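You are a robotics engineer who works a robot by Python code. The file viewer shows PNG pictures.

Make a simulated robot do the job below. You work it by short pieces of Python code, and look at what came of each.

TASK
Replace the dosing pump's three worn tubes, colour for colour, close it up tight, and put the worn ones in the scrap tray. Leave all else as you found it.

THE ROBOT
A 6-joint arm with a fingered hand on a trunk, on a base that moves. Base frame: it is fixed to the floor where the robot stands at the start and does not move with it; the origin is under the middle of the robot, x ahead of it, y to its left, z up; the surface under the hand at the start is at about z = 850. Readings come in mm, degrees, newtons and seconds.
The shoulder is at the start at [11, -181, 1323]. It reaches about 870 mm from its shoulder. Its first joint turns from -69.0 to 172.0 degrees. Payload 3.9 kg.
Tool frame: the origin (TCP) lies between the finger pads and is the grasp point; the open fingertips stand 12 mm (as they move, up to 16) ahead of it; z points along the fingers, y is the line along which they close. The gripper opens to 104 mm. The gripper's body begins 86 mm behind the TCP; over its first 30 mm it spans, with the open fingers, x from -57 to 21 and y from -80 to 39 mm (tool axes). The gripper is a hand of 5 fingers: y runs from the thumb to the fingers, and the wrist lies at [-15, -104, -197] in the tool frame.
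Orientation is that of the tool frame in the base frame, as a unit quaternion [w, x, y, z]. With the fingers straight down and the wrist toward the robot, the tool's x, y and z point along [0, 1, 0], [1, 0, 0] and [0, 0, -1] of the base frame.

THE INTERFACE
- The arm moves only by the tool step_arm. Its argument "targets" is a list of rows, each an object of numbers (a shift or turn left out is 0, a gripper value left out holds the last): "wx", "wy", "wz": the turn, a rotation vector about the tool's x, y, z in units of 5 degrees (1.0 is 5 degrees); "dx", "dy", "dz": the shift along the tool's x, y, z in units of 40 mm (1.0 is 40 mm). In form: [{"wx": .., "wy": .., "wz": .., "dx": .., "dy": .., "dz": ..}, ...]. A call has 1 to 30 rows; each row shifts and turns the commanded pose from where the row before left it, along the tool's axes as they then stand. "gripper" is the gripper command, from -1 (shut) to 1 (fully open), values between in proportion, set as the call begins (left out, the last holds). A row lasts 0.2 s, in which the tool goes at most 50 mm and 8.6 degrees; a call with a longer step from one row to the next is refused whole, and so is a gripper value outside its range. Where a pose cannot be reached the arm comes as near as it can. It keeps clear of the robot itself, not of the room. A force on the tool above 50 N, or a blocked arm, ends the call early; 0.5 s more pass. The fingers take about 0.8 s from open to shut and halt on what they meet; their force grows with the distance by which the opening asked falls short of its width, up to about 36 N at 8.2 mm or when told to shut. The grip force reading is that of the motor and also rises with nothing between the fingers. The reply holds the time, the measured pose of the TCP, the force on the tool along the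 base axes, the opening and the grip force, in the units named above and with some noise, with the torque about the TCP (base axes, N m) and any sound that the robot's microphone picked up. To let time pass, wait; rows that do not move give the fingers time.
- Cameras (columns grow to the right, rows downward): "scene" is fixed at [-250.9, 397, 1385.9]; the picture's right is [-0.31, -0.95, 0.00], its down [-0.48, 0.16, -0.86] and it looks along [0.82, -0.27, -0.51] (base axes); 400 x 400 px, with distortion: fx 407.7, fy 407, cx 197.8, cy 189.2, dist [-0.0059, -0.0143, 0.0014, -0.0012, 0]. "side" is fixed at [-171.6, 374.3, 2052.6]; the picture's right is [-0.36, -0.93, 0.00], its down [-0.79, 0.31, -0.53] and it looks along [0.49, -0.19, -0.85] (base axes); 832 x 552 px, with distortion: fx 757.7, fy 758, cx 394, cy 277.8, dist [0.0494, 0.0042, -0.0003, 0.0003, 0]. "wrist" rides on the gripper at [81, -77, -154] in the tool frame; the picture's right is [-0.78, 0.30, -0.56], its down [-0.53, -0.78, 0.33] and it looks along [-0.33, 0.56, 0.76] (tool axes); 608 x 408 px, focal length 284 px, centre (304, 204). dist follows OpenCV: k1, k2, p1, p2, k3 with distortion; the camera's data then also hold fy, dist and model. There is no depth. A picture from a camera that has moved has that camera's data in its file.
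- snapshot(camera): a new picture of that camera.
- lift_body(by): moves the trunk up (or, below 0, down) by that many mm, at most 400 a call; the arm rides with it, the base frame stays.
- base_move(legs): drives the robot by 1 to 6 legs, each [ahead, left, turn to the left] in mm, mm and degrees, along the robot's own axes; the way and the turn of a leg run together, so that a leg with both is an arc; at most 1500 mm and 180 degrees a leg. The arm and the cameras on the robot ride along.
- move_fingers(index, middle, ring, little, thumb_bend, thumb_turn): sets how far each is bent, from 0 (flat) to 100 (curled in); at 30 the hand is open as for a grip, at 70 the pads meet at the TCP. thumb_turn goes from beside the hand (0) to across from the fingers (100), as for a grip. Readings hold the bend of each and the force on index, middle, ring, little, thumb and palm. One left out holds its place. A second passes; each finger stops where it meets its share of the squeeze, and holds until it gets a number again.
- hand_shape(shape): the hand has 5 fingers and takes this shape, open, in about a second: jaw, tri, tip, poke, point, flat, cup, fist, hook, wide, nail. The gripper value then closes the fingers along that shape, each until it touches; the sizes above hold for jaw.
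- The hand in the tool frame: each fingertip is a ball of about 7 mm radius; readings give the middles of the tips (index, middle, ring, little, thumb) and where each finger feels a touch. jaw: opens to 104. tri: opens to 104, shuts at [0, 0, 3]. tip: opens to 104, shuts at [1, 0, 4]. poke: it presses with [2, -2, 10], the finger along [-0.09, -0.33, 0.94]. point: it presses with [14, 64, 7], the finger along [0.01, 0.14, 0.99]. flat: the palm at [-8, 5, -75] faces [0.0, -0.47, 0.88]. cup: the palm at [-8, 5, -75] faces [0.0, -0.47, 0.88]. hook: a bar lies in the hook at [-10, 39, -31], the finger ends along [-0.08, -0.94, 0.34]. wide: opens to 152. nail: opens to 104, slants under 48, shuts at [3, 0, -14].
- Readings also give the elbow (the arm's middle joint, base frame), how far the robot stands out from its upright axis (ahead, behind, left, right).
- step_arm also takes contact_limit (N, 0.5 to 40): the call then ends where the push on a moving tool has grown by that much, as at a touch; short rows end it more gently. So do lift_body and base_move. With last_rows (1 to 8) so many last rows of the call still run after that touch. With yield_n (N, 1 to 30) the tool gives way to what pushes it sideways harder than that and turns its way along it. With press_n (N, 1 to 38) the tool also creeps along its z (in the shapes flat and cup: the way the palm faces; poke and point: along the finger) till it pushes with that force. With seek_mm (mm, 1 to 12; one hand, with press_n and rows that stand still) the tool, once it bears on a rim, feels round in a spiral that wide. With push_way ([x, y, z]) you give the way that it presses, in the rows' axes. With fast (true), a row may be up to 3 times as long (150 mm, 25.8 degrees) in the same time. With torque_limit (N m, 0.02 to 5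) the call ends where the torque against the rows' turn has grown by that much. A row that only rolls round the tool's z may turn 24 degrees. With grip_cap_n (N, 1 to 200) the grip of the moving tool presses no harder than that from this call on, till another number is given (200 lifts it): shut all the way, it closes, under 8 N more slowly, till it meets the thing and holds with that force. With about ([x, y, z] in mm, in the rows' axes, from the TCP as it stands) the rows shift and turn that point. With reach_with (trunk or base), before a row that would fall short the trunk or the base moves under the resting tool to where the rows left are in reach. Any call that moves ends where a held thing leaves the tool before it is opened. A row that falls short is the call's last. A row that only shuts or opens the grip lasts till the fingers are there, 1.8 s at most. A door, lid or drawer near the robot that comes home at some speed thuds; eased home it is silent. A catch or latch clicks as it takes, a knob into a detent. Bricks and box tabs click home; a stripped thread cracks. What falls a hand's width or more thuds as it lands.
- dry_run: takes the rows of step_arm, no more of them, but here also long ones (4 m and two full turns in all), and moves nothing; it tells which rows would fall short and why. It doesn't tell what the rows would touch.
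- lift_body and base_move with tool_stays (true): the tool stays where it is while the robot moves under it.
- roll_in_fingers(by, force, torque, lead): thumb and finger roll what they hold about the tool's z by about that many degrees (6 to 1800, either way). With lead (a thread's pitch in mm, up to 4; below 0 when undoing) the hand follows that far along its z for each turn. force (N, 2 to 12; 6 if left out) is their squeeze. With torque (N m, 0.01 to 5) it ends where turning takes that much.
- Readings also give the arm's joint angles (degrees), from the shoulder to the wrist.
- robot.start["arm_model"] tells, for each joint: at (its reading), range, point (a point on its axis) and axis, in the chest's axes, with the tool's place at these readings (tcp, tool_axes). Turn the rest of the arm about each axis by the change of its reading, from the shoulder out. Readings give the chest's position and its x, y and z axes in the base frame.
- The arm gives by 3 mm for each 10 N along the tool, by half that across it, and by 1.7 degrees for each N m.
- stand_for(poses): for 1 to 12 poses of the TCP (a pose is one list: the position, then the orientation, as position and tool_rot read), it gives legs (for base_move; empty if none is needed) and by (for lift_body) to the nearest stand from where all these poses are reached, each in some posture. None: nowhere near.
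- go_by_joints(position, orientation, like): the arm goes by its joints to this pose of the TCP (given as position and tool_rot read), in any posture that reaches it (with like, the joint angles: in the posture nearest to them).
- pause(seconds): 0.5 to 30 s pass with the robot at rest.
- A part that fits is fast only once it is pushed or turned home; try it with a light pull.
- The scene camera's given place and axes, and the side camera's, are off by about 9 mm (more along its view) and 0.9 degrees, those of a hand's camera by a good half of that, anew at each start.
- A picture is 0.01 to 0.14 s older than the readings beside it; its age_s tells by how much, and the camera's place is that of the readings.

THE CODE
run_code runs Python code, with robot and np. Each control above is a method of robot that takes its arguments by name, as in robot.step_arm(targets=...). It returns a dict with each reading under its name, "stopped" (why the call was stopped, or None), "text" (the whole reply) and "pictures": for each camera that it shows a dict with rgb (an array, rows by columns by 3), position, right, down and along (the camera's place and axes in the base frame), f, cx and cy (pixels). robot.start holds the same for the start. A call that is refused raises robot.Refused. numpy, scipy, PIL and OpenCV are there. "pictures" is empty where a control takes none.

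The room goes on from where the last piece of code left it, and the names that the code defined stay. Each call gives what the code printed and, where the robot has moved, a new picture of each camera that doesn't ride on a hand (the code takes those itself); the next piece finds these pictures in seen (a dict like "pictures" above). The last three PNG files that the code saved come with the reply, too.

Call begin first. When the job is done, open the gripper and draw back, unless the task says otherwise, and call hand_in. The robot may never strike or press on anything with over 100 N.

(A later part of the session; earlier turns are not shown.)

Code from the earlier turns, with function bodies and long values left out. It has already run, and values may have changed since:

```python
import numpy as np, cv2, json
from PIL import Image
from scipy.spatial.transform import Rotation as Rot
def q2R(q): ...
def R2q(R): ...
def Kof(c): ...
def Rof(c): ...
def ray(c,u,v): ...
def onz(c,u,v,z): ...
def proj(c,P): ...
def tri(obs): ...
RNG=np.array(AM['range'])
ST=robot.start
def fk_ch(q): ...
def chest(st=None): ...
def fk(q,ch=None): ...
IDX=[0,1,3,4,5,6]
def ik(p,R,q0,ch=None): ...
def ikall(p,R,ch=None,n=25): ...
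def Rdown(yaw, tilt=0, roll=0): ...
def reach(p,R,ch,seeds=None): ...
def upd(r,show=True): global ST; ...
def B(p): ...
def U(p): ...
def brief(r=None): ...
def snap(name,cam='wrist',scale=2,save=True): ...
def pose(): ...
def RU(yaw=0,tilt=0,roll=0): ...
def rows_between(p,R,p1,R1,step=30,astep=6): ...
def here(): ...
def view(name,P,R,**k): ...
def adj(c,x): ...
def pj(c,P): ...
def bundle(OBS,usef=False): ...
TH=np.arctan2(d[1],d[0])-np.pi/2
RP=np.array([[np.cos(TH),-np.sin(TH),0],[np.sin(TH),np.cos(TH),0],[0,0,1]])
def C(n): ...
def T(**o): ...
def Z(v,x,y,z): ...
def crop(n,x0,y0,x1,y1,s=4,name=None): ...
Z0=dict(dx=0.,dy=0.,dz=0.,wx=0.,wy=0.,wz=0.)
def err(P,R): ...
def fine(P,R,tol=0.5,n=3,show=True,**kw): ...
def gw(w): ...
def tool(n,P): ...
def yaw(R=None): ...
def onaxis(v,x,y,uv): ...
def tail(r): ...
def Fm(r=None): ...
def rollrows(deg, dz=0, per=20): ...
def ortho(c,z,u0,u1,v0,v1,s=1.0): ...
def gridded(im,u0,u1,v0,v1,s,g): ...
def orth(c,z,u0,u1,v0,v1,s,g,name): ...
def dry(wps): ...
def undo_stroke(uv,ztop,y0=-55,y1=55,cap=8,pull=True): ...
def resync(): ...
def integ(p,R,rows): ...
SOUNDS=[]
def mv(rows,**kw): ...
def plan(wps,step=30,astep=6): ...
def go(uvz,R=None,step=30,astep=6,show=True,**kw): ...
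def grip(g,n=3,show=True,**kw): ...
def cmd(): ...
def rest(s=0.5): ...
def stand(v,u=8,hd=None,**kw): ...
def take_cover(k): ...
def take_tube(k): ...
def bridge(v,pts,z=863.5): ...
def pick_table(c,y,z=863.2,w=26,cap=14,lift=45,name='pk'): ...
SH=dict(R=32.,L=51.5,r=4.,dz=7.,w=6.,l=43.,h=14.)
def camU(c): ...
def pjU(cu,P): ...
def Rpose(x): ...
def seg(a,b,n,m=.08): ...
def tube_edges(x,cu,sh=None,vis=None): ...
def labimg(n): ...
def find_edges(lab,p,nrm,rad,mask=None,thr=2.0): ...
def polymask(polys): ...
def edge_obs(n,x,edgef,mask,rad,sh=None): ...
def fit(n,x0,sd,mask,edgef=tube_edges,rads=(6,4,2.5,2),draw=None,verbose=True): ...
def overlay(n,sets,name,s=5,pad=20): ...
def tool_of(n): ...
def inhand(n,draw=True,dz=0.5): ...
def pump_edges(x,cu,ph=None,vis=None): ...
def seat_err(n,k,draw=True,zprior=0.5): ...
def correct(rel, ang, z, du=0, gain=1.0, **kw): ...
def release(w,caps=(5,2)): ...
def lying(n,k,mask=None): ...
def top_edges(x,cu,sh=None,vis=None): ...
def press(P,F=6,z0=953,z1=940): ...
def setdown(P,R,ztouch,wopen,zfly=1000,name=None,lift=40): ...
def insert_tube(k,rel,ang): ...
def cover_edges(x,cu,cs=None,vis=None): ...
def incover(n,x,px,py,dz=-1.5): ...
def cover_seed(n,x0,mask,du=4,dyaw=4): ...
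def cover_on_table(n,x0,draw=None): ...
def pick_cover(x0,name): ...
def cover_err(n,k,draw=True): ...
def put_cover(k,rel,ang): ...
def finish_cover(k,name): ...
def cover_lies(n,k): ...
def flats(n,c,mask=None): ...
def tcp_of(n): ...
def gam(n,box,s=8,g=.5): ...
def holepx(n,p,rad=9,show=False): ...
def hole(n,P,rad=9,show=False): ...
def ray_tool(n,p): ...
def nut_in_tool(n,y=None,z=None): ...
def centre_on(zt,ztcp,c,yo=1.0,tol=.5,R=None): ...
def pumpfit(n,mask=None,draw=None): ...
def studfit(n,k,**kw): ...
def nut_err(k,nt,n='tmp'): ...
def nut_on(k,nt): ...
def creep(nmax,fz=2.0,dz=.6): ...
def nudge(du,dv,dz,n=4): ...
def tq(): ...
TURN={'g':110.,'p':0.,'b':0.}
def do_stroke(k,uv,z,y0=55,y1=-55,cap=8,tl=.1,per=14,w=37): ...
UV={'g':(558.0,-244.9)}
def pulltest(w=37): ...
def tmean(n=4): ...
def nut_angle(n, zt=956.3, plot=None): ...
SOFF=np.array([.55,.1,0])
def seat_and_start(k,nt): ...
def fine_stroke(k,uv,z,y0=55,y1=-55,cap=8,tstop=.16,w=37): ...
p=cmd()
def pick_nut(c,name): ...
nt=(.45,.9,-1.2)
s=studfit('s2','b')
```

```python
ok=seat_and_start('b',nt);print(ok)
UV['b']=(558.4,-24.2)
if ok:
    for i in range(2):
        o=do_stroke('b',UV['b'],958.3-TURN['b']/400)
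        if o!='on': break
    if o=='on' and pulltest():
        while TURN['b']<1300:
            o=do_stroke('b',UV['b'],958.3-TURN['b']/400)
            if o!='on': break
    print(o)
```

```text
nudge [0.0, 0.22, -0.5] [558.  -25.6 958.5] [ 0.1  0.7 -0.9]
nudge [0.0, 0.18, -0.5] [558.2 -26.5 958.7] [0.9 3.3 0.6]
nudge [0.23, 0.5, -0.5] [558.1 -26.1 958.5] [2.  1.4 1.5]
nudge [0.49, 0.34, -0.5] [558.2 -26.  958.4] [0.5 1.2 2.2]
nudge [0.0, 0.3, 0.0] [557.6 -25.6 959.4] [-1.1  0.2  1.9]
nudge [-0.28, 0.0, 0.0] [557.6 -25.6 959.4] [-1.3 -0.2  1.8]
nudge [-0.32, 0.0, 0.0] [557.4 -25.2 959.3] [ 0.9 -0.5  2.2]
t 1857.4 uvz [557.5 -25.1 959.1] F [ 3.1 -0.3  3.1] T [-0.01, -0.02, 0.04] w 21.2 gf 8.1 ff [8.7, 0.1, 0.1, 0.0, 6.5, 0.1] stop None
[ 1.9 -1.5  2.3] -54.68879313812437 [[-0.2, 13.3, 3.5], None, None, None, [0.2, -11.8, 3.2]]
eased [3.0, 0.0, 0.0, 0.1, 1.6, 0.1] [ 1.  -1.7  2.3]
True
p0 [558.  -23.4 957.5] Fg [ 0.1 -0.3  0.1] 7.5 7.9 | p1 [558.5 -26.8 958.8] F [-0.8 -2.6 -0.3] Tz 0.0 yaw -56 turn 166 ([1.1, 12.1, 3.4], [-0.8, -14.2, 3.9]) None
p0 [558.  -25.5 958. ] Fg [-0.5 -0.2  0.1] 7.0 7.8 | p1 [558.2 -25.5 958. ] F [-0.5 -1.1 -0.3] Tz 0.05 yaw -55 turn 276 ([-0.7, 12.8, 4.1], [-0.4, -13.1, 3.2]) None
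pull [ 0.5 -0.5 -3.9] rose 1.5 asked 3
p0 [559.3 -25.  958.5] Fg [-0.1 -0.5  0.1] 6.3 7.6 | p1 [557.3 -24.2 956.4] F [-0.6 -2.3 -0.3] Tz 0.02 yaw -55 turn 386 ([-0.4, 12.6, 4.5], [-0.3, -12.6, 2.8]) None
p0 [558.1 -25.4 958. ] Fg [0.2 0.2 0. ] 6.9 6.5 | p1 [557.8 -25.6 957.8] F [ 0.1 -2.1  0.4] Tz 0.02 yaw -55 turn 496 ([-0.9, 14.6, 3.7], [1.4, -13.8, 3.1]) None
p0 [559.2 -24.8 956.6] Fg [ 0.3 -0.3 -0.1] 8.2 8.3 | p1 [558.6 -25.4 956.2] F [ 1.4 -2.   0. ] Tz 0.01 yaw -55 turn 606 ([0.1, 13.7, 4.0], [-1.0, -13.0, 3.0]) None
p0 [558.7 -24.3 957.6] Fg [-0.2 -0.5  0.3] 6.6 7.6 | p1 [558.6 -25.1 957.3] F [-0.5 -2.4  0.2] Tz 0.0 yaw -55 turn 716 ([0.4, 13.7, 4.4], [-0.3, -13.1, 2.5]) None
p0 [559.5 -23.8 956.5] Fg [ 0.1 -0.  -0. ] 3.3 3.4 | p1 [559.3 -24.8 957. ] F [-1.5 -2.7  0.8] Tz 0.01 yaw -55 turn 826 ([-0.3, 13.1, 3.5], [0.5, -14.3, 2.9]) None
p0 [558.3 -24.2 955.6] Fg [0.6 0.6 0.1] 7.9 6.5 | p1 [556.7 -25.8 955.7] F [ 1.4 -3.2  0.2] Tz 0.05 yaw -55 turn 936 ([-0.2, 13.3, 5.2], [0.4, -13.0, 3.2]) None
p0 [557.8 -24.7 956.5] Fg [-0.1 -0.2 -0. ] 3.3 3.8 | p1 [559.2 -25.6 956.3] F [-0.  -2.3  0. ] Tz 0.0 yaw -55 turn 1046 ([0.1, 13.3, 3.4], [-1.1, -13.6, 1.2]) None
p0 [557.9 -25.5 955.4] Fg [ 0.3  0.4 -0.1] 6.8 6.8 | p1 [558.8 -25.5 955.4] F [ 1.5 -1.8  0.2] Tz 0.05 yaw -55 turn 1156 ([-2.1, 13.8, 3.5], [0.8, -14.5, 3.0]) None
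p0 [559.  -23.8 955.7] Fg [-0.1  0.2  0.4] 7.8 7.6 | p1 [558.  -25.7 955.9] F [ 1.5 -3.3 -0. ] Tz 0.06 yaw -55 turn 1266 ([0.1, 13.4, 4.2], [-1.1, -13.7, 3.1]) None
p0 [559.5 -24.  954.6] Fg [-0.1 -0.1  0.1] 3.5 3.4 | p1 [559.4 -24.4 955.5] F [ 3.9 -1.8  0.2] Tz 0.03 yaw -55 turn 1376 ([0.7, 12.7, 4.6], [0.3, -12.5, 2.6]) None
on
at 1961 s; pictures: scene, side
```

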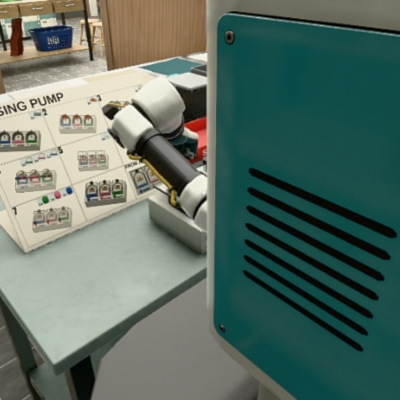

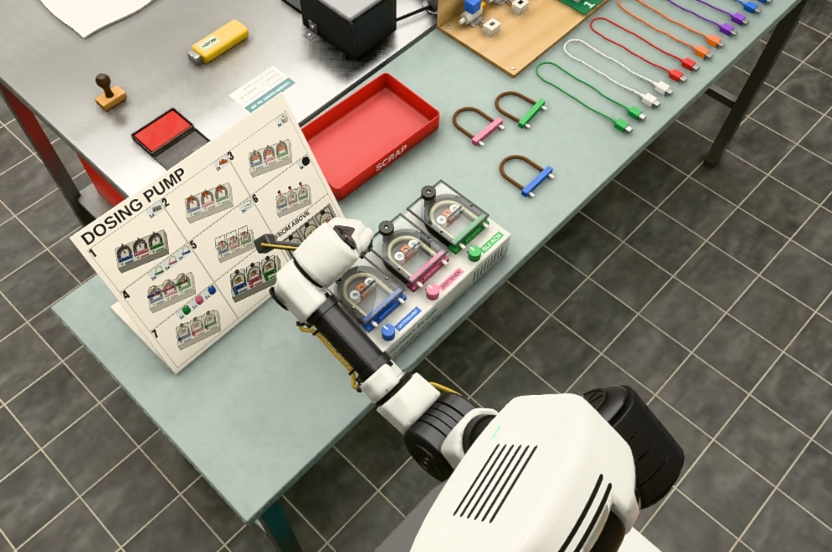

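```python
for i in range(3):
    o=fine_stroke('b',UV['b'],955,tstop=.162);print(o)
    if o not in('on','side'): break
print(SOUNDS)
p=cmd();go((p[0],p[1],977),None,step=4,contact_limit=3,show=False)
go((557.2,-24.5,977),RU(0),show=False);rest();snap('s8bl')
Image.fromarray(np.hstack([gam(n,(240,215,330,305),5,.6) for n in['s8b','s8p','s8bl']])).save('x.png')
```

```text
grip [557.4 -24.7 955.2] [-0.3  0.1  0.1] [7.9, 0.0, 0.0, 0.1, 8.1, 0.0] 0.0 5.5
1386 Tz 0.014 F [-0.8  1.2  0.3] 3.9 5.1 (-0.6, 0.5) ang 26.5 None
1397 Tz 0.042 F [-0.4  0.1 -0.1] 4.5 4.3 (-1.6, -1.3) ang 27.0 None
1407 Tz 0.03 F [-0.5  0.1  0.2] 4.3 3.9 (-1.2, -2.3) ang 18.5 None
1417 Tz 0.038 F [ 0.2  1.1 -0.2] 4.5 3.8 (-1.0, -1.4) ang 26.5 None
1427 Tz 0.012 F [0.6 0.1 0.1] 4.8 4.1 (-0.3, -1.6) ang 17.5 None
1437 Tz 0.038 F [1.2 0.2 0. ] 8.6 6.4 (-1.7, -2.0) ang 7.5 None
1447 Tz 0.032 F [ 1.8  2.8 -0. ] 9.5 7.0 (-2.4, -1.8) ang 27.5 None
1457 Tz 0.034 F [ 3.5  1.7 -0.2] 9.6 6.7 (-2.8, -2.0) ang 19.0 None
1467 Tz 0.032 F [ 4.3  1.9 -0.2] 10.2 6.9 (-2.5, -1.3) ang 11.0 None
1477 Tz 0.042 F [ 4.8  1.  -0.1] 10.1 6.6 (-1.2, -4.1) ang 3.5 None
1487 Tz 0.068 F [ 5.8  0.9 -0. ] 11.1 6.4 (-1.8, -2.0) ang 20.0 None
eased [5.2, 0.0, 0.2, 0.1, 2.2, 0.0] [ 4.6 -0.4 -0.1]
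on
grip [558.  -23.5 954.2] [ 0.   1.7 -0.4] [7.1, 0.0, 0.0, 0.0, 6.3, 0.0] 0.018 25.0
1497 Tz 0.048 F [ 0.9  1.9 -0.6] 7.8 6.2 (0.0, -0.3) ang 24.5 None
1507 Tz 0.052 F [0.4 1.3 0.2] 7.5 7.6 (-0.4, 0.2) ang 1.5 None
1517 Tz 0.082 F [ 1.6 -1.2 -0.1] 7.3 6.9 (0.2, 0.7) ang 18.0 None
1527 Tz 0.106 F [ 1.6 -2.6 -0. ] 7.2 6.9 (0.5, 0.9) ang 19.5 None
1537 Tz 0.132 F [ 2.2 -2.1  0.4] 7.5 6.5 (-0.7, 0.9) ang 6.5 None
1542 Tz 0.144 F [ 2.2 -1.9 -0.4] 8.1 6.4 (-1.4, 1.3) ang 3.0 None
1547 Tz -0.031 F [2.1 0.2 0. ] 7.5 7.3 (-0.6, -1.4) ang 0.5 None
1557 Tz -0.016 F [ 3.3  4.7 -0.1] 7.8 6.0 (-0.6, -3.2) ang 2.0 None
1567 Tz 0.158 F [5.  5.1 0.2] 12.6 4.3 (-1.5, -1.9) ang 28.0 None
eased [4.3, 0.0, 0.0, 0.0, 1.1, 0.0] [ 3.5  5.  -0.1]
side
grip [558.8 -23.7 953.3] [-0.2  0.2  0.2] [8.0, 0.0, 0.1, 0.0, 7.9, 0.1] -0.018 4.0
1577 Tz 0.084 F [ 0.8  0.2 -0.2] 8.7 8.3 (-0.5, 0.1) ang 28.0 None
1586 Tz 0.182 F [ 0.2 -1.3  0. ] 8.9 9.2 (-0.5, -1.1) ang 29.0 None
1591 Tz 0.192 F [ 1.8 -0.9 -0. ] 9.1 8.6 (-0.2, -1.0) ang 9.0 None
eased [3.3, 0.0, 0.0, 0.0, 3.4, 0.0] [ 1.4 -1.8  0.1]
tight
[]
at 2049 s; pictures: scene, side, s8bl.png, x.png
```

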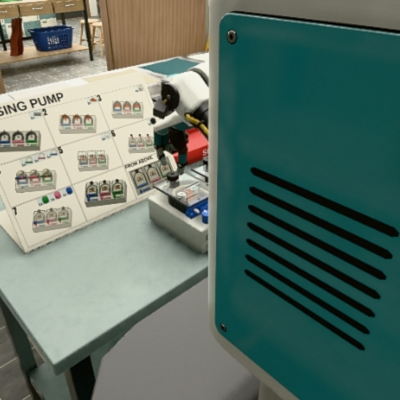

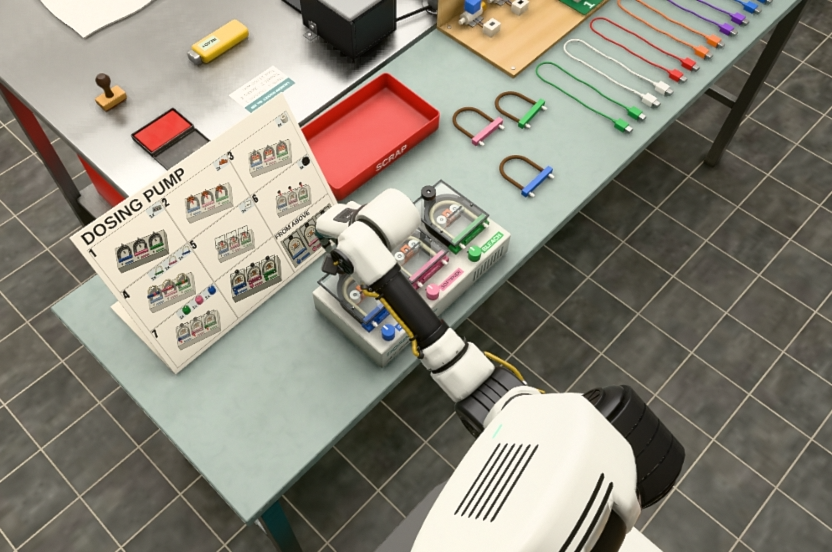

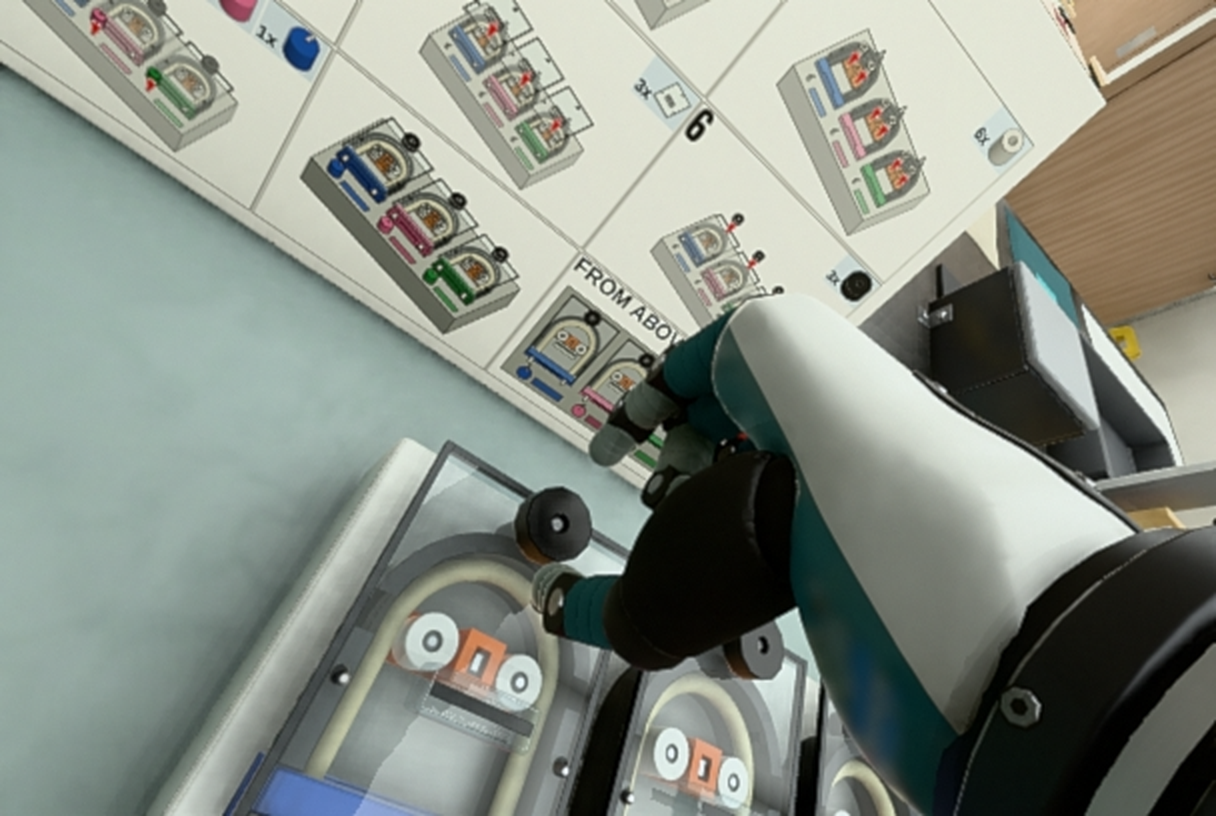

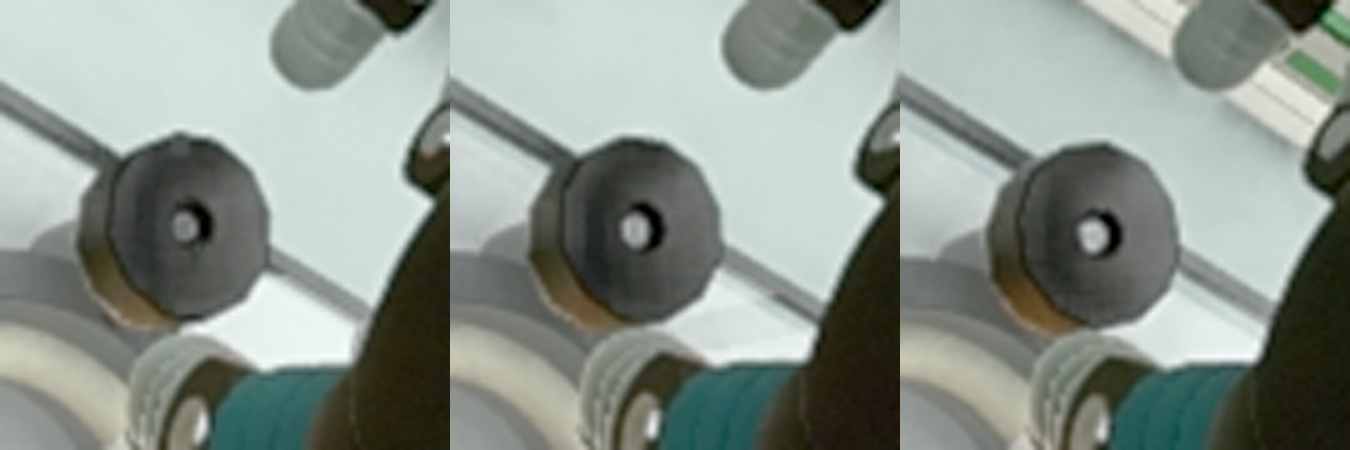

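```python
def snug(k,tstop=.18):
    uv=UV[k]
    go((cmd()[0],cmd()[1],1000),RU(0),show=False)
    go((uv[0],uv[1],1000),RU(0),show=False)
    go((uv[0]-1,uv[1],977),RU(0),step=8,contact_limit=3,show=False);rest();snap('tmp',save=False)
    ph=nut_angle('tmp');y0=(ph[0]+15-5)%30+5;print(ph,y0)
    grip(gw(38),n=1,show=False)
    go((uv[0],uv[1],977),RU(y0),show=False)
    go((uv[0],uv[1],955),RU(y0),step=4,contact_limit=3,show=False)
    if ST['stopped']: brief();return
    grip(-1,grip_cap_n=9,n=3,show=False);snap('tmp',save=False);print('grip',here(),Fm(),ST['finger forces'],round(tmean(),3),nut_angle('tmp')[0])
    for i in range(9):
        stp=5 if i<2 else 4
        mv(rollrows(-stp,per=5)+[dict(Z0)]*2,torque_limit=.2);st=ST['stopped'];F=Fm();t=tmean(8);snap('tmp',save=False)
        print(round(yaw()),'Tz',round(t,3),'F',F,ST['finger forces'][0],ST['finger forces'][4],'ang',nut_angle('tmp')[0],st)
        if t>tstop or st or np.hypot(*F[:2])>5: break
    mv(rollrows(6,per=6)+[dict(Z0)]);release(38)
    p=cmd();go((p[0],p[1],977),None,step=4,contact_limit=3,show=False)
    go((uv[0]-1,uv[1],977),RU(0),show=False);rest();snap('sz'+k,save=False);print(nut_angle('sz'+k))
snug('p')
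go((557,-135,1005),RU(0),show=False)
stand(150)
snug('g');print(SOUNDS)
```

```text
(np.float64(0.0), np.float64(1.015), np.float64(1.22), 44) 15.0
grip [ 557.8 -133.4  955.8] [ 0.1 -0.1  0. ] [8.6, 0.1, 0.0, 0.0, 8.3, 0.0] -0.03 8.0
10 Tz 0.019 F [ 0.3 -0.   0.1] 8.6 8.5 ang 7.5 None
5 Tz 0.09 F [-0.1  0.5 -0. ] 8.1 7.7 ang 8.0 None
1 Tz 0.149 F [0.6 0.4 0.1] 8.3 8.1 ang 7.5 None
-3 Tz 0.145 F [ 1.1 -0.4  0.1] 9.4 8.0 ang 5.0 None
-6 Tz 0.166 F [ 0.4  0.5 -0.3] 8.8 8.7 ang 3.0 None
-11 Tz 0.186 F [0.4 0.  0.1] 10.3 8.1 ang 1.5 None
eased [2.8, 0.1, 0.0, 0.1, 2.2, 0.0] [ 0.8 -0.2  0.1]
(np.float64(8.0), np.float64(1.025), np.float64(1.204), 38)
base [  8.2 151.9   0. ] -0.2 tcp [ 552.8 -248.9 1005.2] -0.2 None
(np.float64(29.0), np.float64(0.1), np.float64(0.253), 66) 14.0
grip [ 559.  -244.3  955.1] [0.9 0.2 0.1] [9.1, 0.0, 0.0, 0.0, 7.2, 0.0] 0.002 1.0
9 Tz 0.039 F [1.1 1.4 0.5] 9.4 7.7 ang 0.0 None
4 Tz 0.134 F [ 1.5  1.2 -0.3] 10.3 8.3 ang 3.0 None
0 Tz 0.182 F [1.9 1.7 0.1] 10.7 8.6 ang 27.5 None
eased [3.4, 0.0, 0.0, 0.0, 1.8, 0.0] [ 1.6  0.5 -0.3]
(np.float64(0.0), np.float64(0.132), np.float64(0.27), 71)
[]
at 2111 s; pictures: scene, side
```

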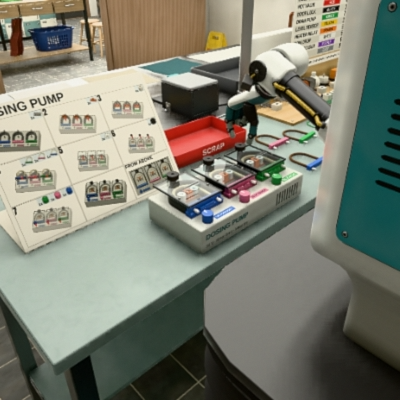

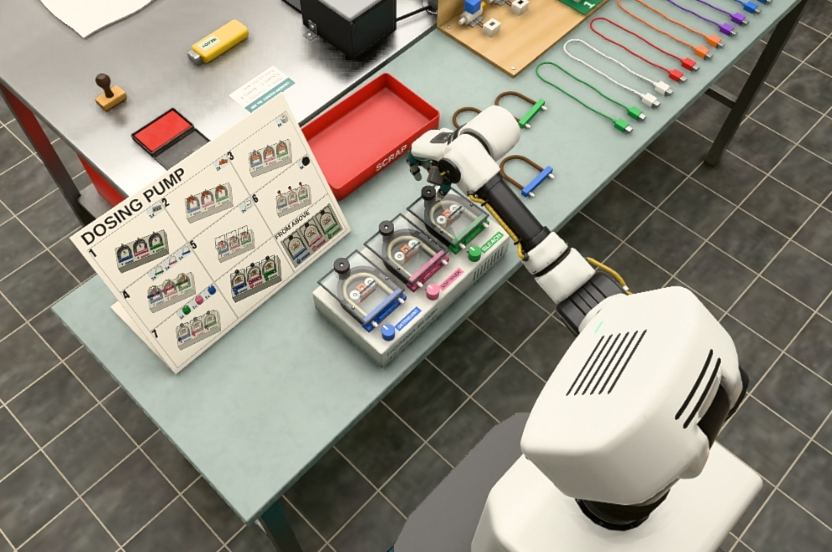

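```python
go((557,-245,1010),RU(0),show=False)
upd(robot.hand_shape(shape='tri'),False);resync();grip(gw(26),n=2,show=False,grip_cap_n=14)
stand(-20)
view('ty1',(620,-400,1010),RU(-20))
view('ty2',(640,-480,1010),RU(0))
print(SH, ST['trunk travel left (down, up)'],ST['stands out'],U(ST['chest position']))
```

```text
base [  4.9 -20.1   0. ] -0.4 tcp [ 555.2 -419.9 1010.4] -0.5 None
t 2119.6 uvz [ 618.3 -399.2 1010.7] F [0.7 0.4 0.3] T [0.03, -0.01, 0.02] w 27.4 gf 0.0 ff [0.1, 0.0, 0.0, 0.0, 0.1, 0.0] stop None
t 2121.5 uvz [ 640.8 -481.2 1009.4] F [ 0.2 -0.1  0.2] T [-0.0, -0.01, 0.0] w 27.4 gf 0.0 ff [0.0, 0.0, 0.1, 0.1, 0.0, 0.1] stop None
{'R': np.float64(32.030198529003144), 'L': np.float64(50.9566461012738), 'r': np.float64(3.902794054736848), 'dz': np.float64(8.957931101771914), 'w': np.float64(6.303007699968024), 'l': np.float64(43.257010337516306), 'h': np.float64(12.090547889921249)} [-425.0, 32.0] [696.0, 309.0, 284.0, 520.0] [ -21.5  -25.7 1323. ]
at 2122 s; pictures: scene, side, ty1.png, ty2.png
```

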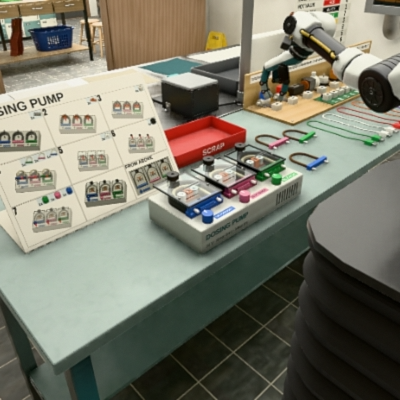

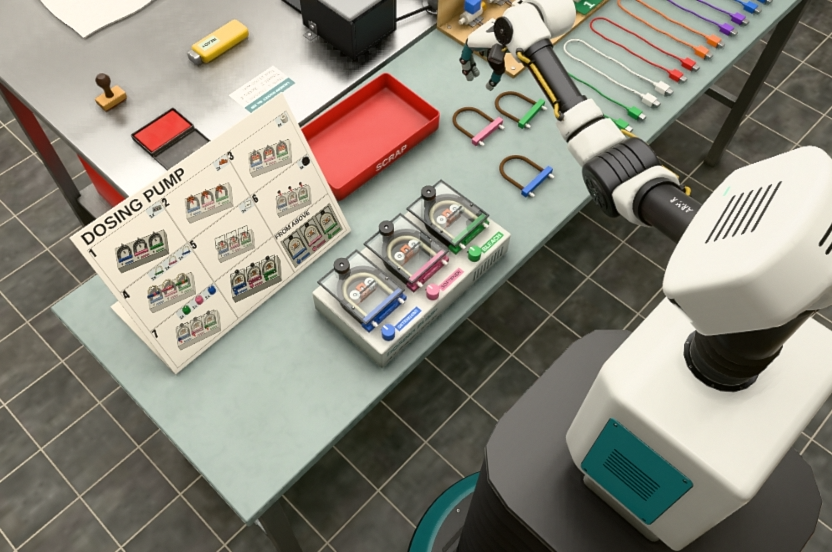

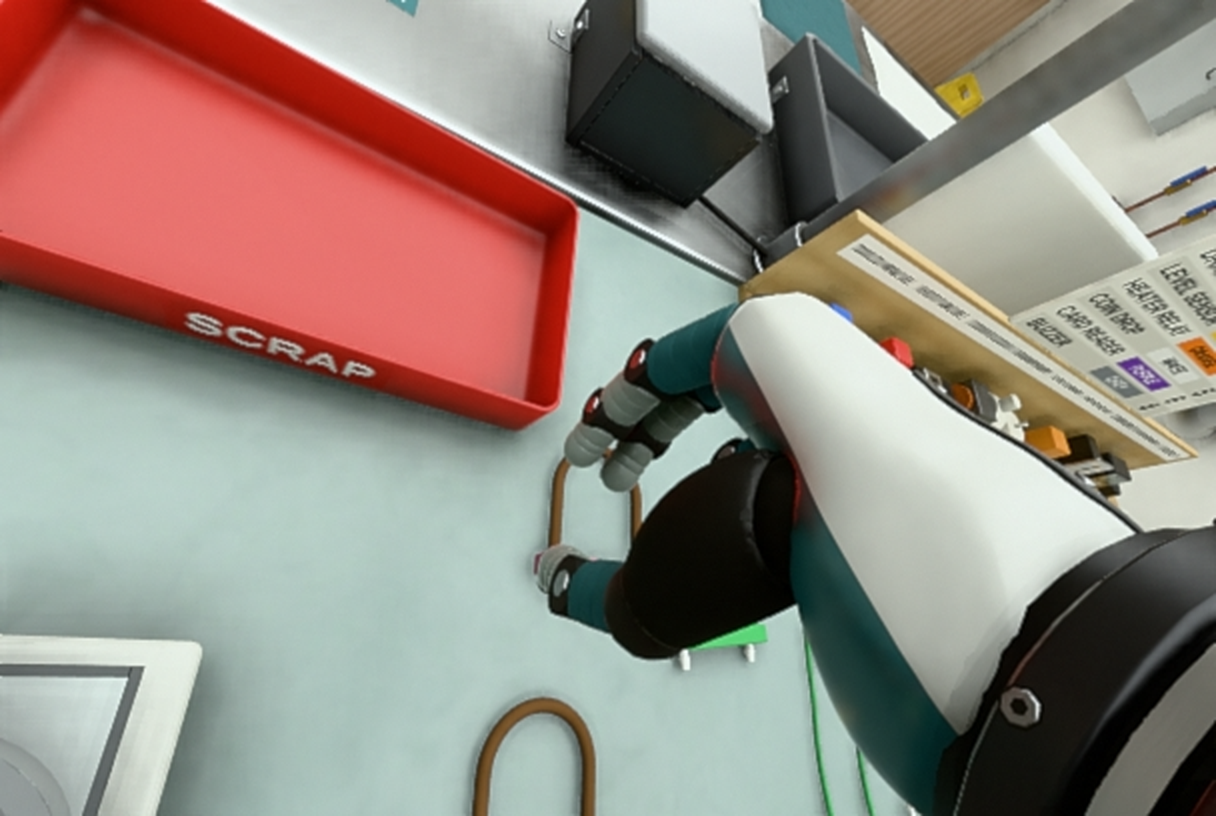

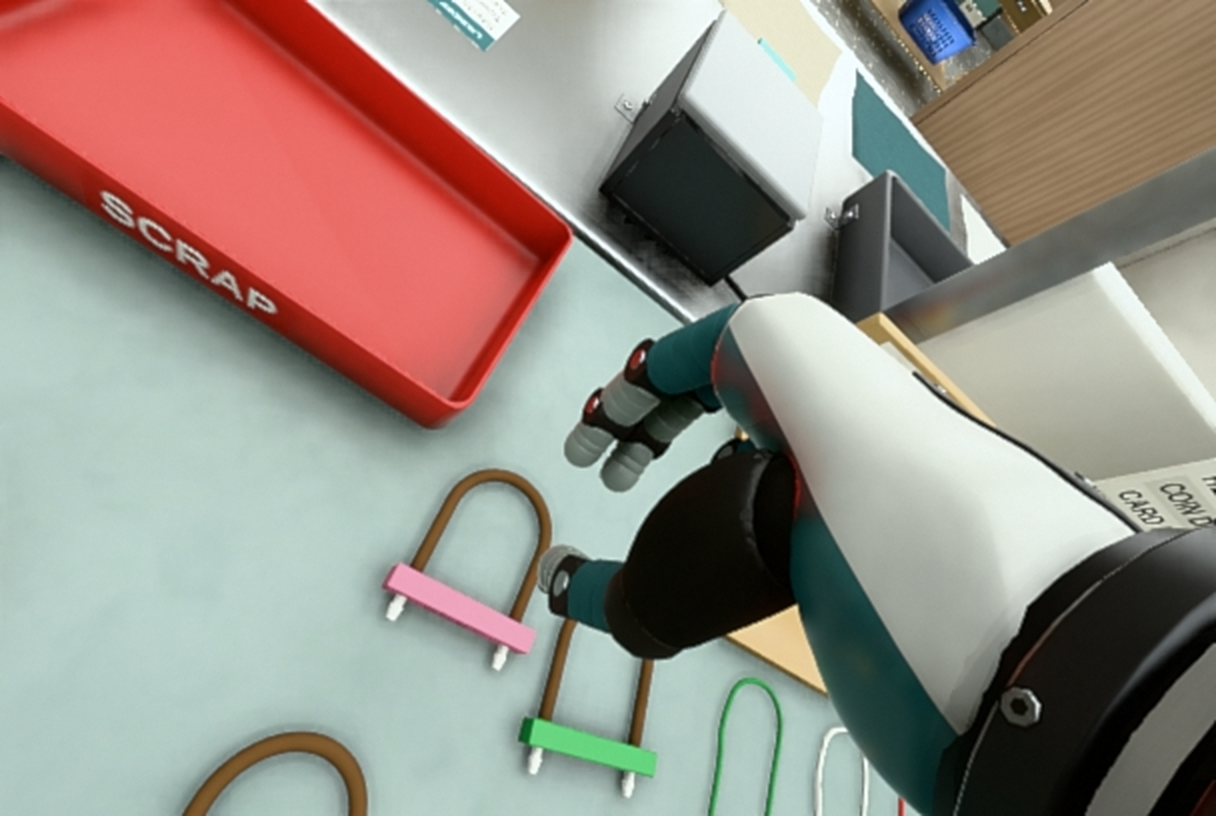

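```python
print('rim near right',T(ty1=(553,409),ty2=(463,406),s7=(652,193)))
print('rim far right',T(ty1=(576,207),ty2=(570,233)))
print('rim near left',T(s7=(103,222),s8=(487,219)))
for z in(885,890):
    print(z,'NR',Z('ty1',553,409,z),Z('ty2',463,406,z),'FR',Z('ty1',576,207,z),Z('ty2',570,233,z),'NL',Z('s7',103,222,z),Z('s8',487,219,z),'FL',Z('s8',586,87,z))
print('floor FL',Z('ty1',84,12,853),Z('s8',566,127,853),'FR',Z('ty1',546,234,853),Z('ty2',540,262,853),Z('s7',527,32,853))
print('outer bottom NR',Z('ty1',518,430,850),Z('ty2',432,429,850),'NL',Z('s7',130,284,850),Z('s8',466,248,850))
print('board corner',Z('s8',351,289,850),Z('s8',498,115,850), 'top right',T(s8bl=(1103,100),s8p=(870,5)))
for k,x0 in(('p',(627.8,-505.2,863.8,0,0,0)),('g',(595,-606,863.8,-12,0,0))):
    print(k,Z('ty2',*( (461,606) if k=='p' else (590,745)),863.8))
print(Z('ty2',533,727,863.8),Z('ty2',652,763,863.8))
```

```text
rim near right (array([ 711. , -444.1,  895. ]), [1.0, 1.2, 0.7])
rim far right (array([ 861.2, -446.6,  905.5]), [0.1, 0.1])
rim near left (array([ 735.3, -163.6,  876.1]), [0.4, 0.4])
885 NR [ 715.5 -450.3  885. ] [ 717.7 -445.1  885. ] FR [ 883.8 -458.1  885. ] [ 884.2 -450.2  885. ] NL [ 729.3 -162.   885. ] [ 726.7 -163.9  885. ] FL [ 899.  -166.3  885. ]
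890 NR [ 713.  -447.6  890. ] [ 714.9 -444.4  890. ] FR [ 878.4 -455.3  890. ] [ 878.6 -449.3  890. ] NL [ 726.1 -161.4  890. ] [ 721.8 -163.9  890. ] FL [ 890.6 -166.3  890. ]
floor FL [ 882.4 -170.1  853. ] [ 891.1 -171.6  853. ] FR [ 877.  -450.7  853. ] [ 873.9 -446.7  853. ] [ 876.8 -457.8  853. ]
outer bottom NR [ 711.2 -444.   850. ] [ 712.4 -441.5  850. ] NL [ 723.3 -165.7  850. ] [ 729.9 -163.7  850. ]
board corner [ 657.4 -128.8  850. ] [ 850.5 -128.6  850. ] top right (array([ 747.4, -111.3, 1101.4]), [21.9, 21.9])
p [ 627.5 -499.6  863.8]
g [ 592.3 -601.5  863.8]
[ 589.4 -563.9  863.8] [ 596.6 -646.5  863.8]
at 2122 s; pictures: none, as the robot has not moved
```

```python
def q_of(R):
    x,y,z,w=Rot.from_matrix(R).as_quat();return [float(w),float(x),float(y),float(z)]
def sf(ps):
    r=robot.stand_for(poses=[[float(a) for a in B(P)]+q_of(R) for P,R in ps]);return r.get('text',r)
print(ST['robot x, y, heading'],ST['joint angles'],U(ST['elbow']))
for P in[(752,-392,866),(775,-305,866),(760,-218,866)]:
    for tl in(0,10,20):
        print(P,tl,dry([((P[0],P[1],960),RU(-2,tl)),(P,RU(-2,tl))]).replace('\n',' ')[:400])
print(sf([((752,-392,866),RU(-2)),((775,-305,866),RU(-2)),((760,-218,866),RU(-2))]))
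```

```text
[12.8, -16.3, 24.1] [50.1, 25.7, 0.0, 55.9, 26.6, -72.1, -15.0] [ 261.5 -347.1 1155.8]
(752, -392, 866) 0 would fall short: row 1, 2 (row 1: the arm is stretched; short by 71.0 mm and 1.0 degrees; the last pose is in reach with the trunk moved by -300.0 mm; with reach_with the robot looks for a place from which the rows are in reach)
(752, -392, 866) 10 would fall short: row 1, 2 (row 1: the arm is stretched; short by 30.0 mm and 2.0 degrees; the last pose is in reach with the trunk moved by -200.0 mm; with reach_with the robot looks for a place from which the rows are in reach)
(752, -392, 866) 20 would fall short: row 2 (row 2: the arm is stretched; short by 79.0 mm and 0.0 degrees; the last pose is in reach with the trunk moved by -150.0 mm; with reach_with the robot looks for a place from which the rows are in reach)
(775, -305, 866) 0 would fall short: row 1, 2 (row 1: the arm is stretched; short by 91.0 mm and 0.0 degrees; the last pose is in reach with the trunk moved by -300.0 mm; with reach_with the robot looks for a place from which the rows are in reach)
(775, -305, 866) 10 would fall short: row 1, 2 (row 1: the arm is stretched; short by 42.0 mm and 2.0 degrees; the last pose is in reach with the trunk moved by -200.0 mm; with reach_with the robot looks for a place from which the rows are in reach)
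(775, -305, 866) 20 would fall short: row 2 (row 2: the arm is stretched; short by 88.0 mm and 0.0 degrees; the last pose is in reach with the trunk moved by -150.0 mm; with reach_with the robot looks for a place from which the rows are in reach)
(760, -218, 866) 0 would fall short: row 1, 2 (row 1: the arm is stretched; short by 54.0 mm and 0.0 degrees; the last pose is in reach with the trunk moved by -250.0 mm; with reach_with the robot looks for a place from which the rows are in reach)
(760, -218, 866) 10 would fall short: row 2 (row 2: the arm is stretched; short by 75.0 mm and 0.0 degrees; the last pose is in reach with the trunk moved by -150.0 mm; with reach_with the robot looks for a place from which the rows are in reach)
(760, -218, 866) 20 would fall short: row 2 (row 2: the arm is stretched; short by 34.0 mm and 0.0 degrees; the last pose is in reach with the trunk moved by -100.0 mm; with reach_with the robot looks for a place from which the rows are in reach)
legs: [[150.0, 0.0, 0.0]]
by: -200.0
at 2122 s; pictures: scene, side
```

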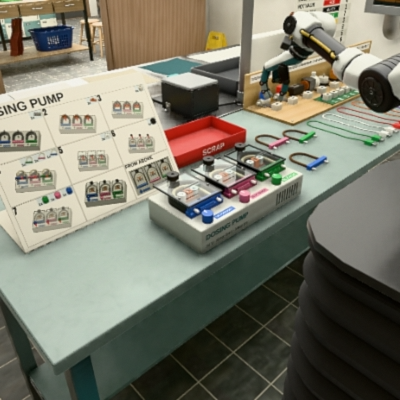

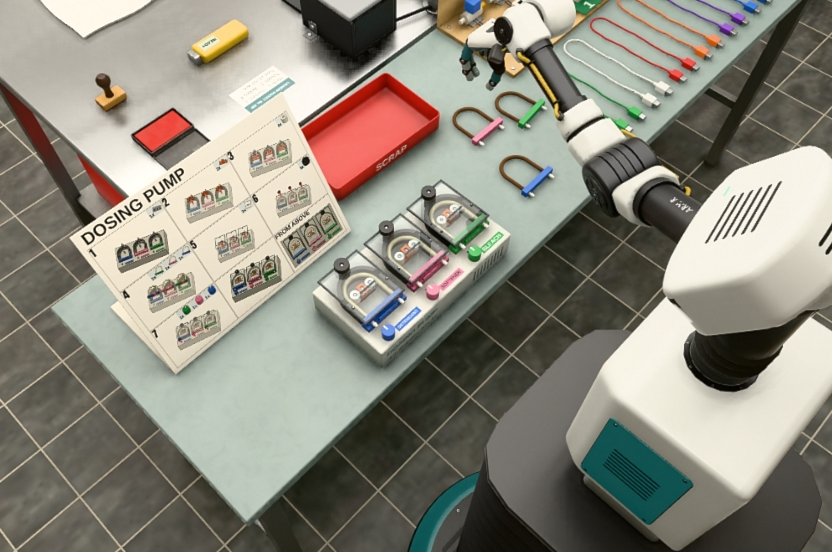

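```python
def Rz(a): return Rot.from_euler('z',a,degrees=True).as_matrix()
def base_uvh():
    x,y,h=ST['robot x, y, heading'];p=U((x,y,0));return p[0],p[1],h-np.degrees(TH)
def hyp(st,wps):
    u0,v0,h0=base_uvh();Q=Rz(h0-st[2]);out=[]
    for P,yw,tl in wps:
        p=Q@(np.array(P,float)-[st[0],st[1],0])+[u0,v0,0];out.append((p,RU(yw+h0-st[2],tl)))
    return dry(out).replace('\n',' ')[:230]
W=[((627,-500,960),0,0),((627,-500,863),0,0),((627,-500,960),0,0),((752,-392,960),-2,0),((752,-392,866),-2,0),((775,-305,950),-2,0),((775,-305,866),-2,0),((760,-218,950),-2,0),((760,-218,866),-2,0)]
W2=[((593,-603,960),3,0),((593,-603,863),3,0),((470,-471,960),2,0),((470,-471,863),2,0)]
for st in[(15,-130,45),(15,-200,45),(15,-200,60),(15,-280,60),(15,-300,75),(30,-200,50)]:
    print(st,hyp(st,W));print('    ',hyp(st,W2))
```

```text
(15, -130, 45) would fall short: row 1, 2, 3, 4, 5, 6 (row 1: the arm can't take that pose from this posture; short by 29.0 mm and 2.0 degrees; another posture of the arm reaches the last pose; with reach_with the robot looks for a place from wh
     would fall short: row 1, 2, 3, 4, 5 (row 1: the arm can't take that pose from this posture; short by 87.0 mm and 6.0 degrees; no clear posture reaches the last pose from here; it does with the base -141.0 mm ahead and -141.0 to th
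(15, -200, 45) would fall short: row 2, 3, 4, 5 (row 2: the arm can't take that pose from this posture; short by 229.0 mm and 22.0 degrees; another posture of the arm reaches the last pose; with reach_with the robot looks for a place from which 
     would fall short: row 1, 2, 3, 4, 5 (row 1: the arm can't take that pose from this posture; short by 58.0 mm and 5.0 degrees; no clear posture reaches the last pose from here; it does with the base -200.0 mm ahead and 0.0 to the l
(15, -200, 60) would fall short: row 1, 2, 3, 4, 5, 6, 7, 8, 9, 10 (row 1: the arm can't take that pose from this posture; short by 97.0 mm and 10.0 degrees; another posture of the arm reaches the last pose; with reach_with the robot looks for a
     would fall short: row 1, 2, 3, 4, 5 (row 1: the arm can't take that pose from this posture; short by 156.0 mm and 12.0 degrees; no clear posture reaches the last pose from here; it does with the base -141.0 mm ahead and -141.0 to 
(15, -280, 60) would fall short: row 1, 2, 3, 4, 5, 6, 7 (row 1: the arm can't take that pose from this posture; short by 56.0 mm and 6.0 degrees; another posture of the arm reaches the last pose; with reach_with the robot looks for a place from
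     would fall short: row 1, 2, 3, 4, 5 (row 1: the arm can't take that pose from this posture; short by 116.0 mm and 10.0 degrees; no clear posture reaches the last pose from here; it does with the base -200.0 mm ahead and 0.0 to the
(15, -300, 75) would fall short: row 1, 2, 3, 4, 5, 6, 7, 8, 9, 10 (row 1: the arm can't take that pose from this posture; short by 133.0 mm and 14.0 degrees; another posture of the arm reaches the last pose; with reach_with the robot looks for 
     would fall short: row 1, 2, 3, 4, 5, 6 (row 1: the arm can't take that pose from this posture; short by 56.0 mm and 5.0 degrees; no clear posture reaches the last pose from here; it does with the base -141.0 mm ahead and -141.0 to
(30, -200, 50) would fall short: row 1, 2, 3, 4, 5, 6, 7 (row 1: the arm can't take that pose from this posture; short by 37.0 mm and 4.0 degrees; another posture of the arm reaches the last pose; with reach_with the robot looks for a place from
     would fall short: row 1, 2, 3, 4, 5 (row 1: the arm can't take that pose from this posture; short by 96.0 mm and 7.0 degrees; no clear posture reaches the last pose from here; it does with the base -141.0 mm ahead and -141.0 to th
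at 2122 s; pictures: scene, side
```

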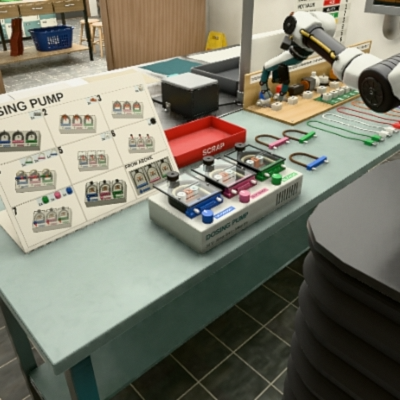

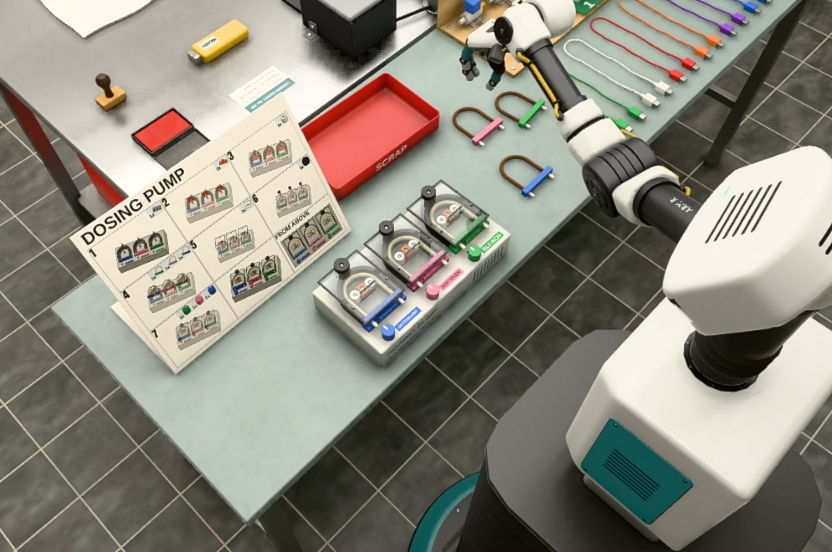

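```python
AM=robot.start['arm_model'];print(AM);print(ST['chest position'],ST['chest axes'],robot.start['chest position'],robot.start['chest axes'],robot.start['trunk travel left (down, up)'])
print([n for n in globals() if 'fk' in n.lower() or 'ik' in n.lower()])
```

```text
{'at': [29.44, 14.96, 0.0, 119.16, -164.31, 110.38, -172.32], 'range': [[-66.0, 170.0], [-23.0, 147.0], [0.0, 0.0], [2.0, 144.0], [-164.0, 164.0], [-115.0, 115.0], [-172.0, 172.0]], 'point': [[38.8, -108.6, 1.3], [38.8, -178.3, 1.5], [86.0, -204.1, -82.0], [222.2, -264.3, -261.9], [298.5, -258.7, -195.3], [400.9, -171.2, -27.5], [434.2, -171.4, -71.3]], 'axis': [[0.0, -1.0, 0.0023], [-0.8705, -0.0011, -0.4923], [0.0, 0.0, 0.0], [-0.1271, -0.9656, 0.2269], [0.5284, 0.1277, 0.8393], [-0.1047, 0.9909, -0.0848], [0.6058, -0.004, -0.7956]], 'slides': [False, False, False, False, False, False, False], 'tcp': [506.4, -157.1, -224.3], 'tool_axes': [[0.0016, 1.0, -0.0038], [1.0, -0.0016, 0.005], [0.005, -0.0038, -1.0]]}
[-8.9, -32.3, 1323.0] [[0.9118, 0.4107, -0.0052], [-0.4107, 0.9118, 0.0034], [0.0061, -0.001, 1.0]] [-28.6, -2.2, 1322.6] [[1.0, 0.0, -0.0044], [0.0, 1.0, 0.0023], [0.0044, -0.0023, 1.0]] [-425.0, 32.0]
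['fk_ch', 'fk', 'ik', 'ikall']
at 2122 s; pictures: none, as the robot has not moved
```

```python
def ch_at(u,v,hd,dz=0,fwd=0):
    Rb=RP@Rz(hd);return B((u,v,0))+Rb@np.array([-26+fwd,-3,1323+dz]),Rb
qc=np.array(ST['joint angles'])
def evalst(st,W,dz=0):
    ch=ch_at(*st,dz=dz);q=qc.copy();res=[]
    for P,yw,tl in W:
        q2,e=ik(B(P),RU(yw,tl),q,ch)
        if e<1: q=q2
        m=np.minimum(q2-RNG[:,0],RNG[:,1]-q2)[IDX];res.append((round(e),int(m.min()),int(np.argmin(m))))
    return res
Wt=[((752,-392,866),-2,0),((775,-305,866),-2,0),((760,-218,866),-2,0),((760,-218,960),-2,0),((752,-392,960),-2,0)]
for dz in(0,-100):
  for hd in(0,15,25,35,45):
    for v in(-80,-160,-240):
        print(dz,hd,v,evalst((35,v,hd),Wt,dz))
```

```text
0 0 -80 [(26, 10, 2), (34, 8, 2), (21, 5, 2), (0, 14, 1), (0, 20, 2)]
0 0 -160 [(16, 8, 2), (34, 5, 2), (30, 3, 2), (1, 4, 2), (0, 22, 1)]
0 0 -240 [(14, 6, 2), (41, 3, 2), (46, 1, 2), (18, 1, 1), (0, 15, 1)]
0 15 -80 [(0, 34, 2), (0, 24, 2), (0, 29, 1), (0, 29, 1), (0, 49, 1)]
0 15 -160 [(0, 38, 1), (0, 24, 2), (0, 21, 1), (0, 21, 1), (0, 40, 1)]
0 15 -240 [(0, 30, 1), (1, 5, 2), (7, 3, 2), (0, 14, 1), (0, 31, 1)]
0 25 -80 [(0, 52, 2), (0, 47, 2), (0, 40, 1), (0, 42, 1), (0, 50, 4)]
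0 25 -160 [(0, 50, 1), (0, 40, 1), (0, 31, 1), (0, 33, 1), (0, 45, 4)]
0 25 -240 [(0, 41, 1), (0, 32, 1), (0, 24, 1), (0, 24, 1), (0, 42, 4)]
0 35 -80 [(0, 62, 2), (0, 60, 2), (0, 53, 1), (0, 42, 4), (0, 61, 0)]
0 35 -160 [(0, 62, 4), (0, 53, 1), (0, 43, 1), (0, 39, 4), (0, 51, 4)]
0 35 -240 [(0, 55, 1), (0, 44, 1), (0, 34, 1), (0, 36, 1), (0, 42, 4)]
0 45 -80 [(0, 37, 0), (0, 59, 0), (0, 60, 4), (0, 52, 2), (43, 27, 0)]
0 45 -160 [(0, 49, 0), (0, 61, 4), (0, 53, 4), (0, 39, 4), (26, 32, 0)]
0 45 -240 [(0, 61, 4), (0, 55, 4), (0, 46, 1), (0, 36, 4), (0, 49, 2)]
-100 0 -80 [(0, 23, 2), (5, 8, 2), (0, 14, 1), (0, 13, 1), (0, 31, 1)]
-100 0 -160 [(0, 22, 1), (4, 6, 2), (0, 4, 2), (0, 6, 1), (0, 23, 1)]
-100 0 -240 [(0, 15, 1), (12, 4, 2), (17, 1, 1), (2, 0, 1), (0, 14, 1)]
-100 15 -80 [(0, 49, 1), (0, 39, 1), (0, 29, 1), (0, 30, 1), (0, 36, 4)]
-100 15 -160 [(0, 40, 1), (0, 30, 1), (0, 21, 1), (0, 21, 1), (0, 33, 4)]
-100 15 -240 [(0, 31, 1), (0, 22, 1), (0, 14, 1), (0, 13, 1), (0, 32, 1)]
-100 25 -80 [(0, 49, 4), (0, 46, 4), (0, 42, 4), (0, 28, 4), (0, 37, 4)]
-100 25 -160 [(0, 44, 4), (0, 43, 1), (0, 33, 1), (0, 29, 4), (0, 31, 4)]
-100 25 -240 [(0, 41, 4), (0, 34, 1), (0, 24, 1), (0, 24, 1), (0, 27, 4)]
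-100 35 -80 [(0, 60, 0), (0, 49, 4), (0, 41, 4), (0, 28, 4), (14, 54, 0)]
-100 35 -160 [(0, 51, 4), (0, 43, 4), (0, 38, 4), (0, 25, 4), (0, 44, 4)]
-100 35 -240 [(0, 41, 4), (0, 40, 4), (0, 36, 1), (0, 26, 4), (0, 29, 4)]
-100 45 -80 [(46, 28, 0), (10, 35, 0), (0, 51, 2), (12, 45, 2), (76, 52, 0)]
-100 45 -160 [(29, 34, 0), (0, 52, 4), (0, 39, 4), (0, 27, 4), (60, 54, 0)]
-100 45 -240 [(0, 49, 2), (0, 40, 4), (0, 35, 4), (0, 22, 4), (24, 46, 2)]
at 2122 s; pictures: none, as the robot has not moved
```

```python
for st in[(20,-160,28),(20,-200,28),(20,-240,28),(20,-200,22)]:
    print(st,hyp(st,W));print('    ',hyp(st,W2));print('    ',evalst(st,W+W2))
```

```text
(20, -160, 28) would fall short: row 1, 2, 3 (row 1: the arm can't take that pose from this posture; short by 48.0 mm and 5.0 degrees; another posture of the arm reaches the last pose; with reach_with the robot looks for a place from which the r
     would fall short: row 2, 3, 4, 5 (row 2: the arm can't take that pose from this posture; short by 150.0 mm and 10.0 degrees; no clear posture reaches the last pose from here; it does with the base -71.0 mm ahead and 71.0 to the le
     [(24, 33, 0), (0, 48, 0), (24, 33, 0), (0, 47, 4), (0, 54, 1), (0, 46, 1), (0, 44, 2), (0, 36, 1), (0, 35, 1), (60, 0, 3), (0, 20, 0), (95, 16, 0), (25, 3, 0)]
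(20, -200, 28) would fall short: row 1, 3 (row 1: the arm can't take that pose from this posture; short by 21.0 mm and 2.0 degrees; another posture of the arm reaches the last pose; with reach_with the robot looks for a place from which the rows
     would fall short: row 1, 2, 3, 4 (row 1: the arm can't take that pose from this posture; short by 125.0 mm and 8.0 degrees; no clear posture reaches the last pose from here; it does with the base -71.0 mm ahead and 71.0 to the lef
     [(10, 35, 0), (0, 52, 2), (10, 35, 0), (0, 45, 4), (0, 49, 1), (0, 42, 1), (0, 40, 1), (0, 32, 1), (0, 31, 1), (64, 28, 0), (0, 23, 0), (70, 14, 2), (7, 6, 0)]
(20, -240, 28) every row is in reach
     would fall short: row 1, 2, 3, 4 (row 1: the arm can't take that pose from this posture; short by 100.0 mm and 7.0 degrees; another posture of the arm reaches the last pose; with reach_with the robot looks for a place from which t
     [(0, 36, 2), (0, 50, 2), (0, 36, 2), (0, 43, 4), (0, 45, 1), (0, 37, 1), (0, 36, 1), (0, 28, 1), (0, 27, 1), (56, 30, 0), (0, 30, 0), (43, 10, 2), (0, 23, 0)]
(20, -200, 22) every row is in reach
     would fall short: row 1, 2, 3, 4 (row 1: the arm can't take that pose from this posture; short by 46.0 mm and 3.0 degrees; another posture of the arm reaches the last pose; with reach_with the robot looks for a place from which th
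     [(0, 42, 2), (0, 56, 2), (0, 42, 2), (0, 45, 1), (0, 42, 1), (0, 34, 1), (0, 28, 2), (0, 25, 1), (0, 25, 1), (24, 33, 0), (0, 49, 0), (39, 15, 2), (0, 26, 2)]
at 2122 s; pictures: scene, side
```

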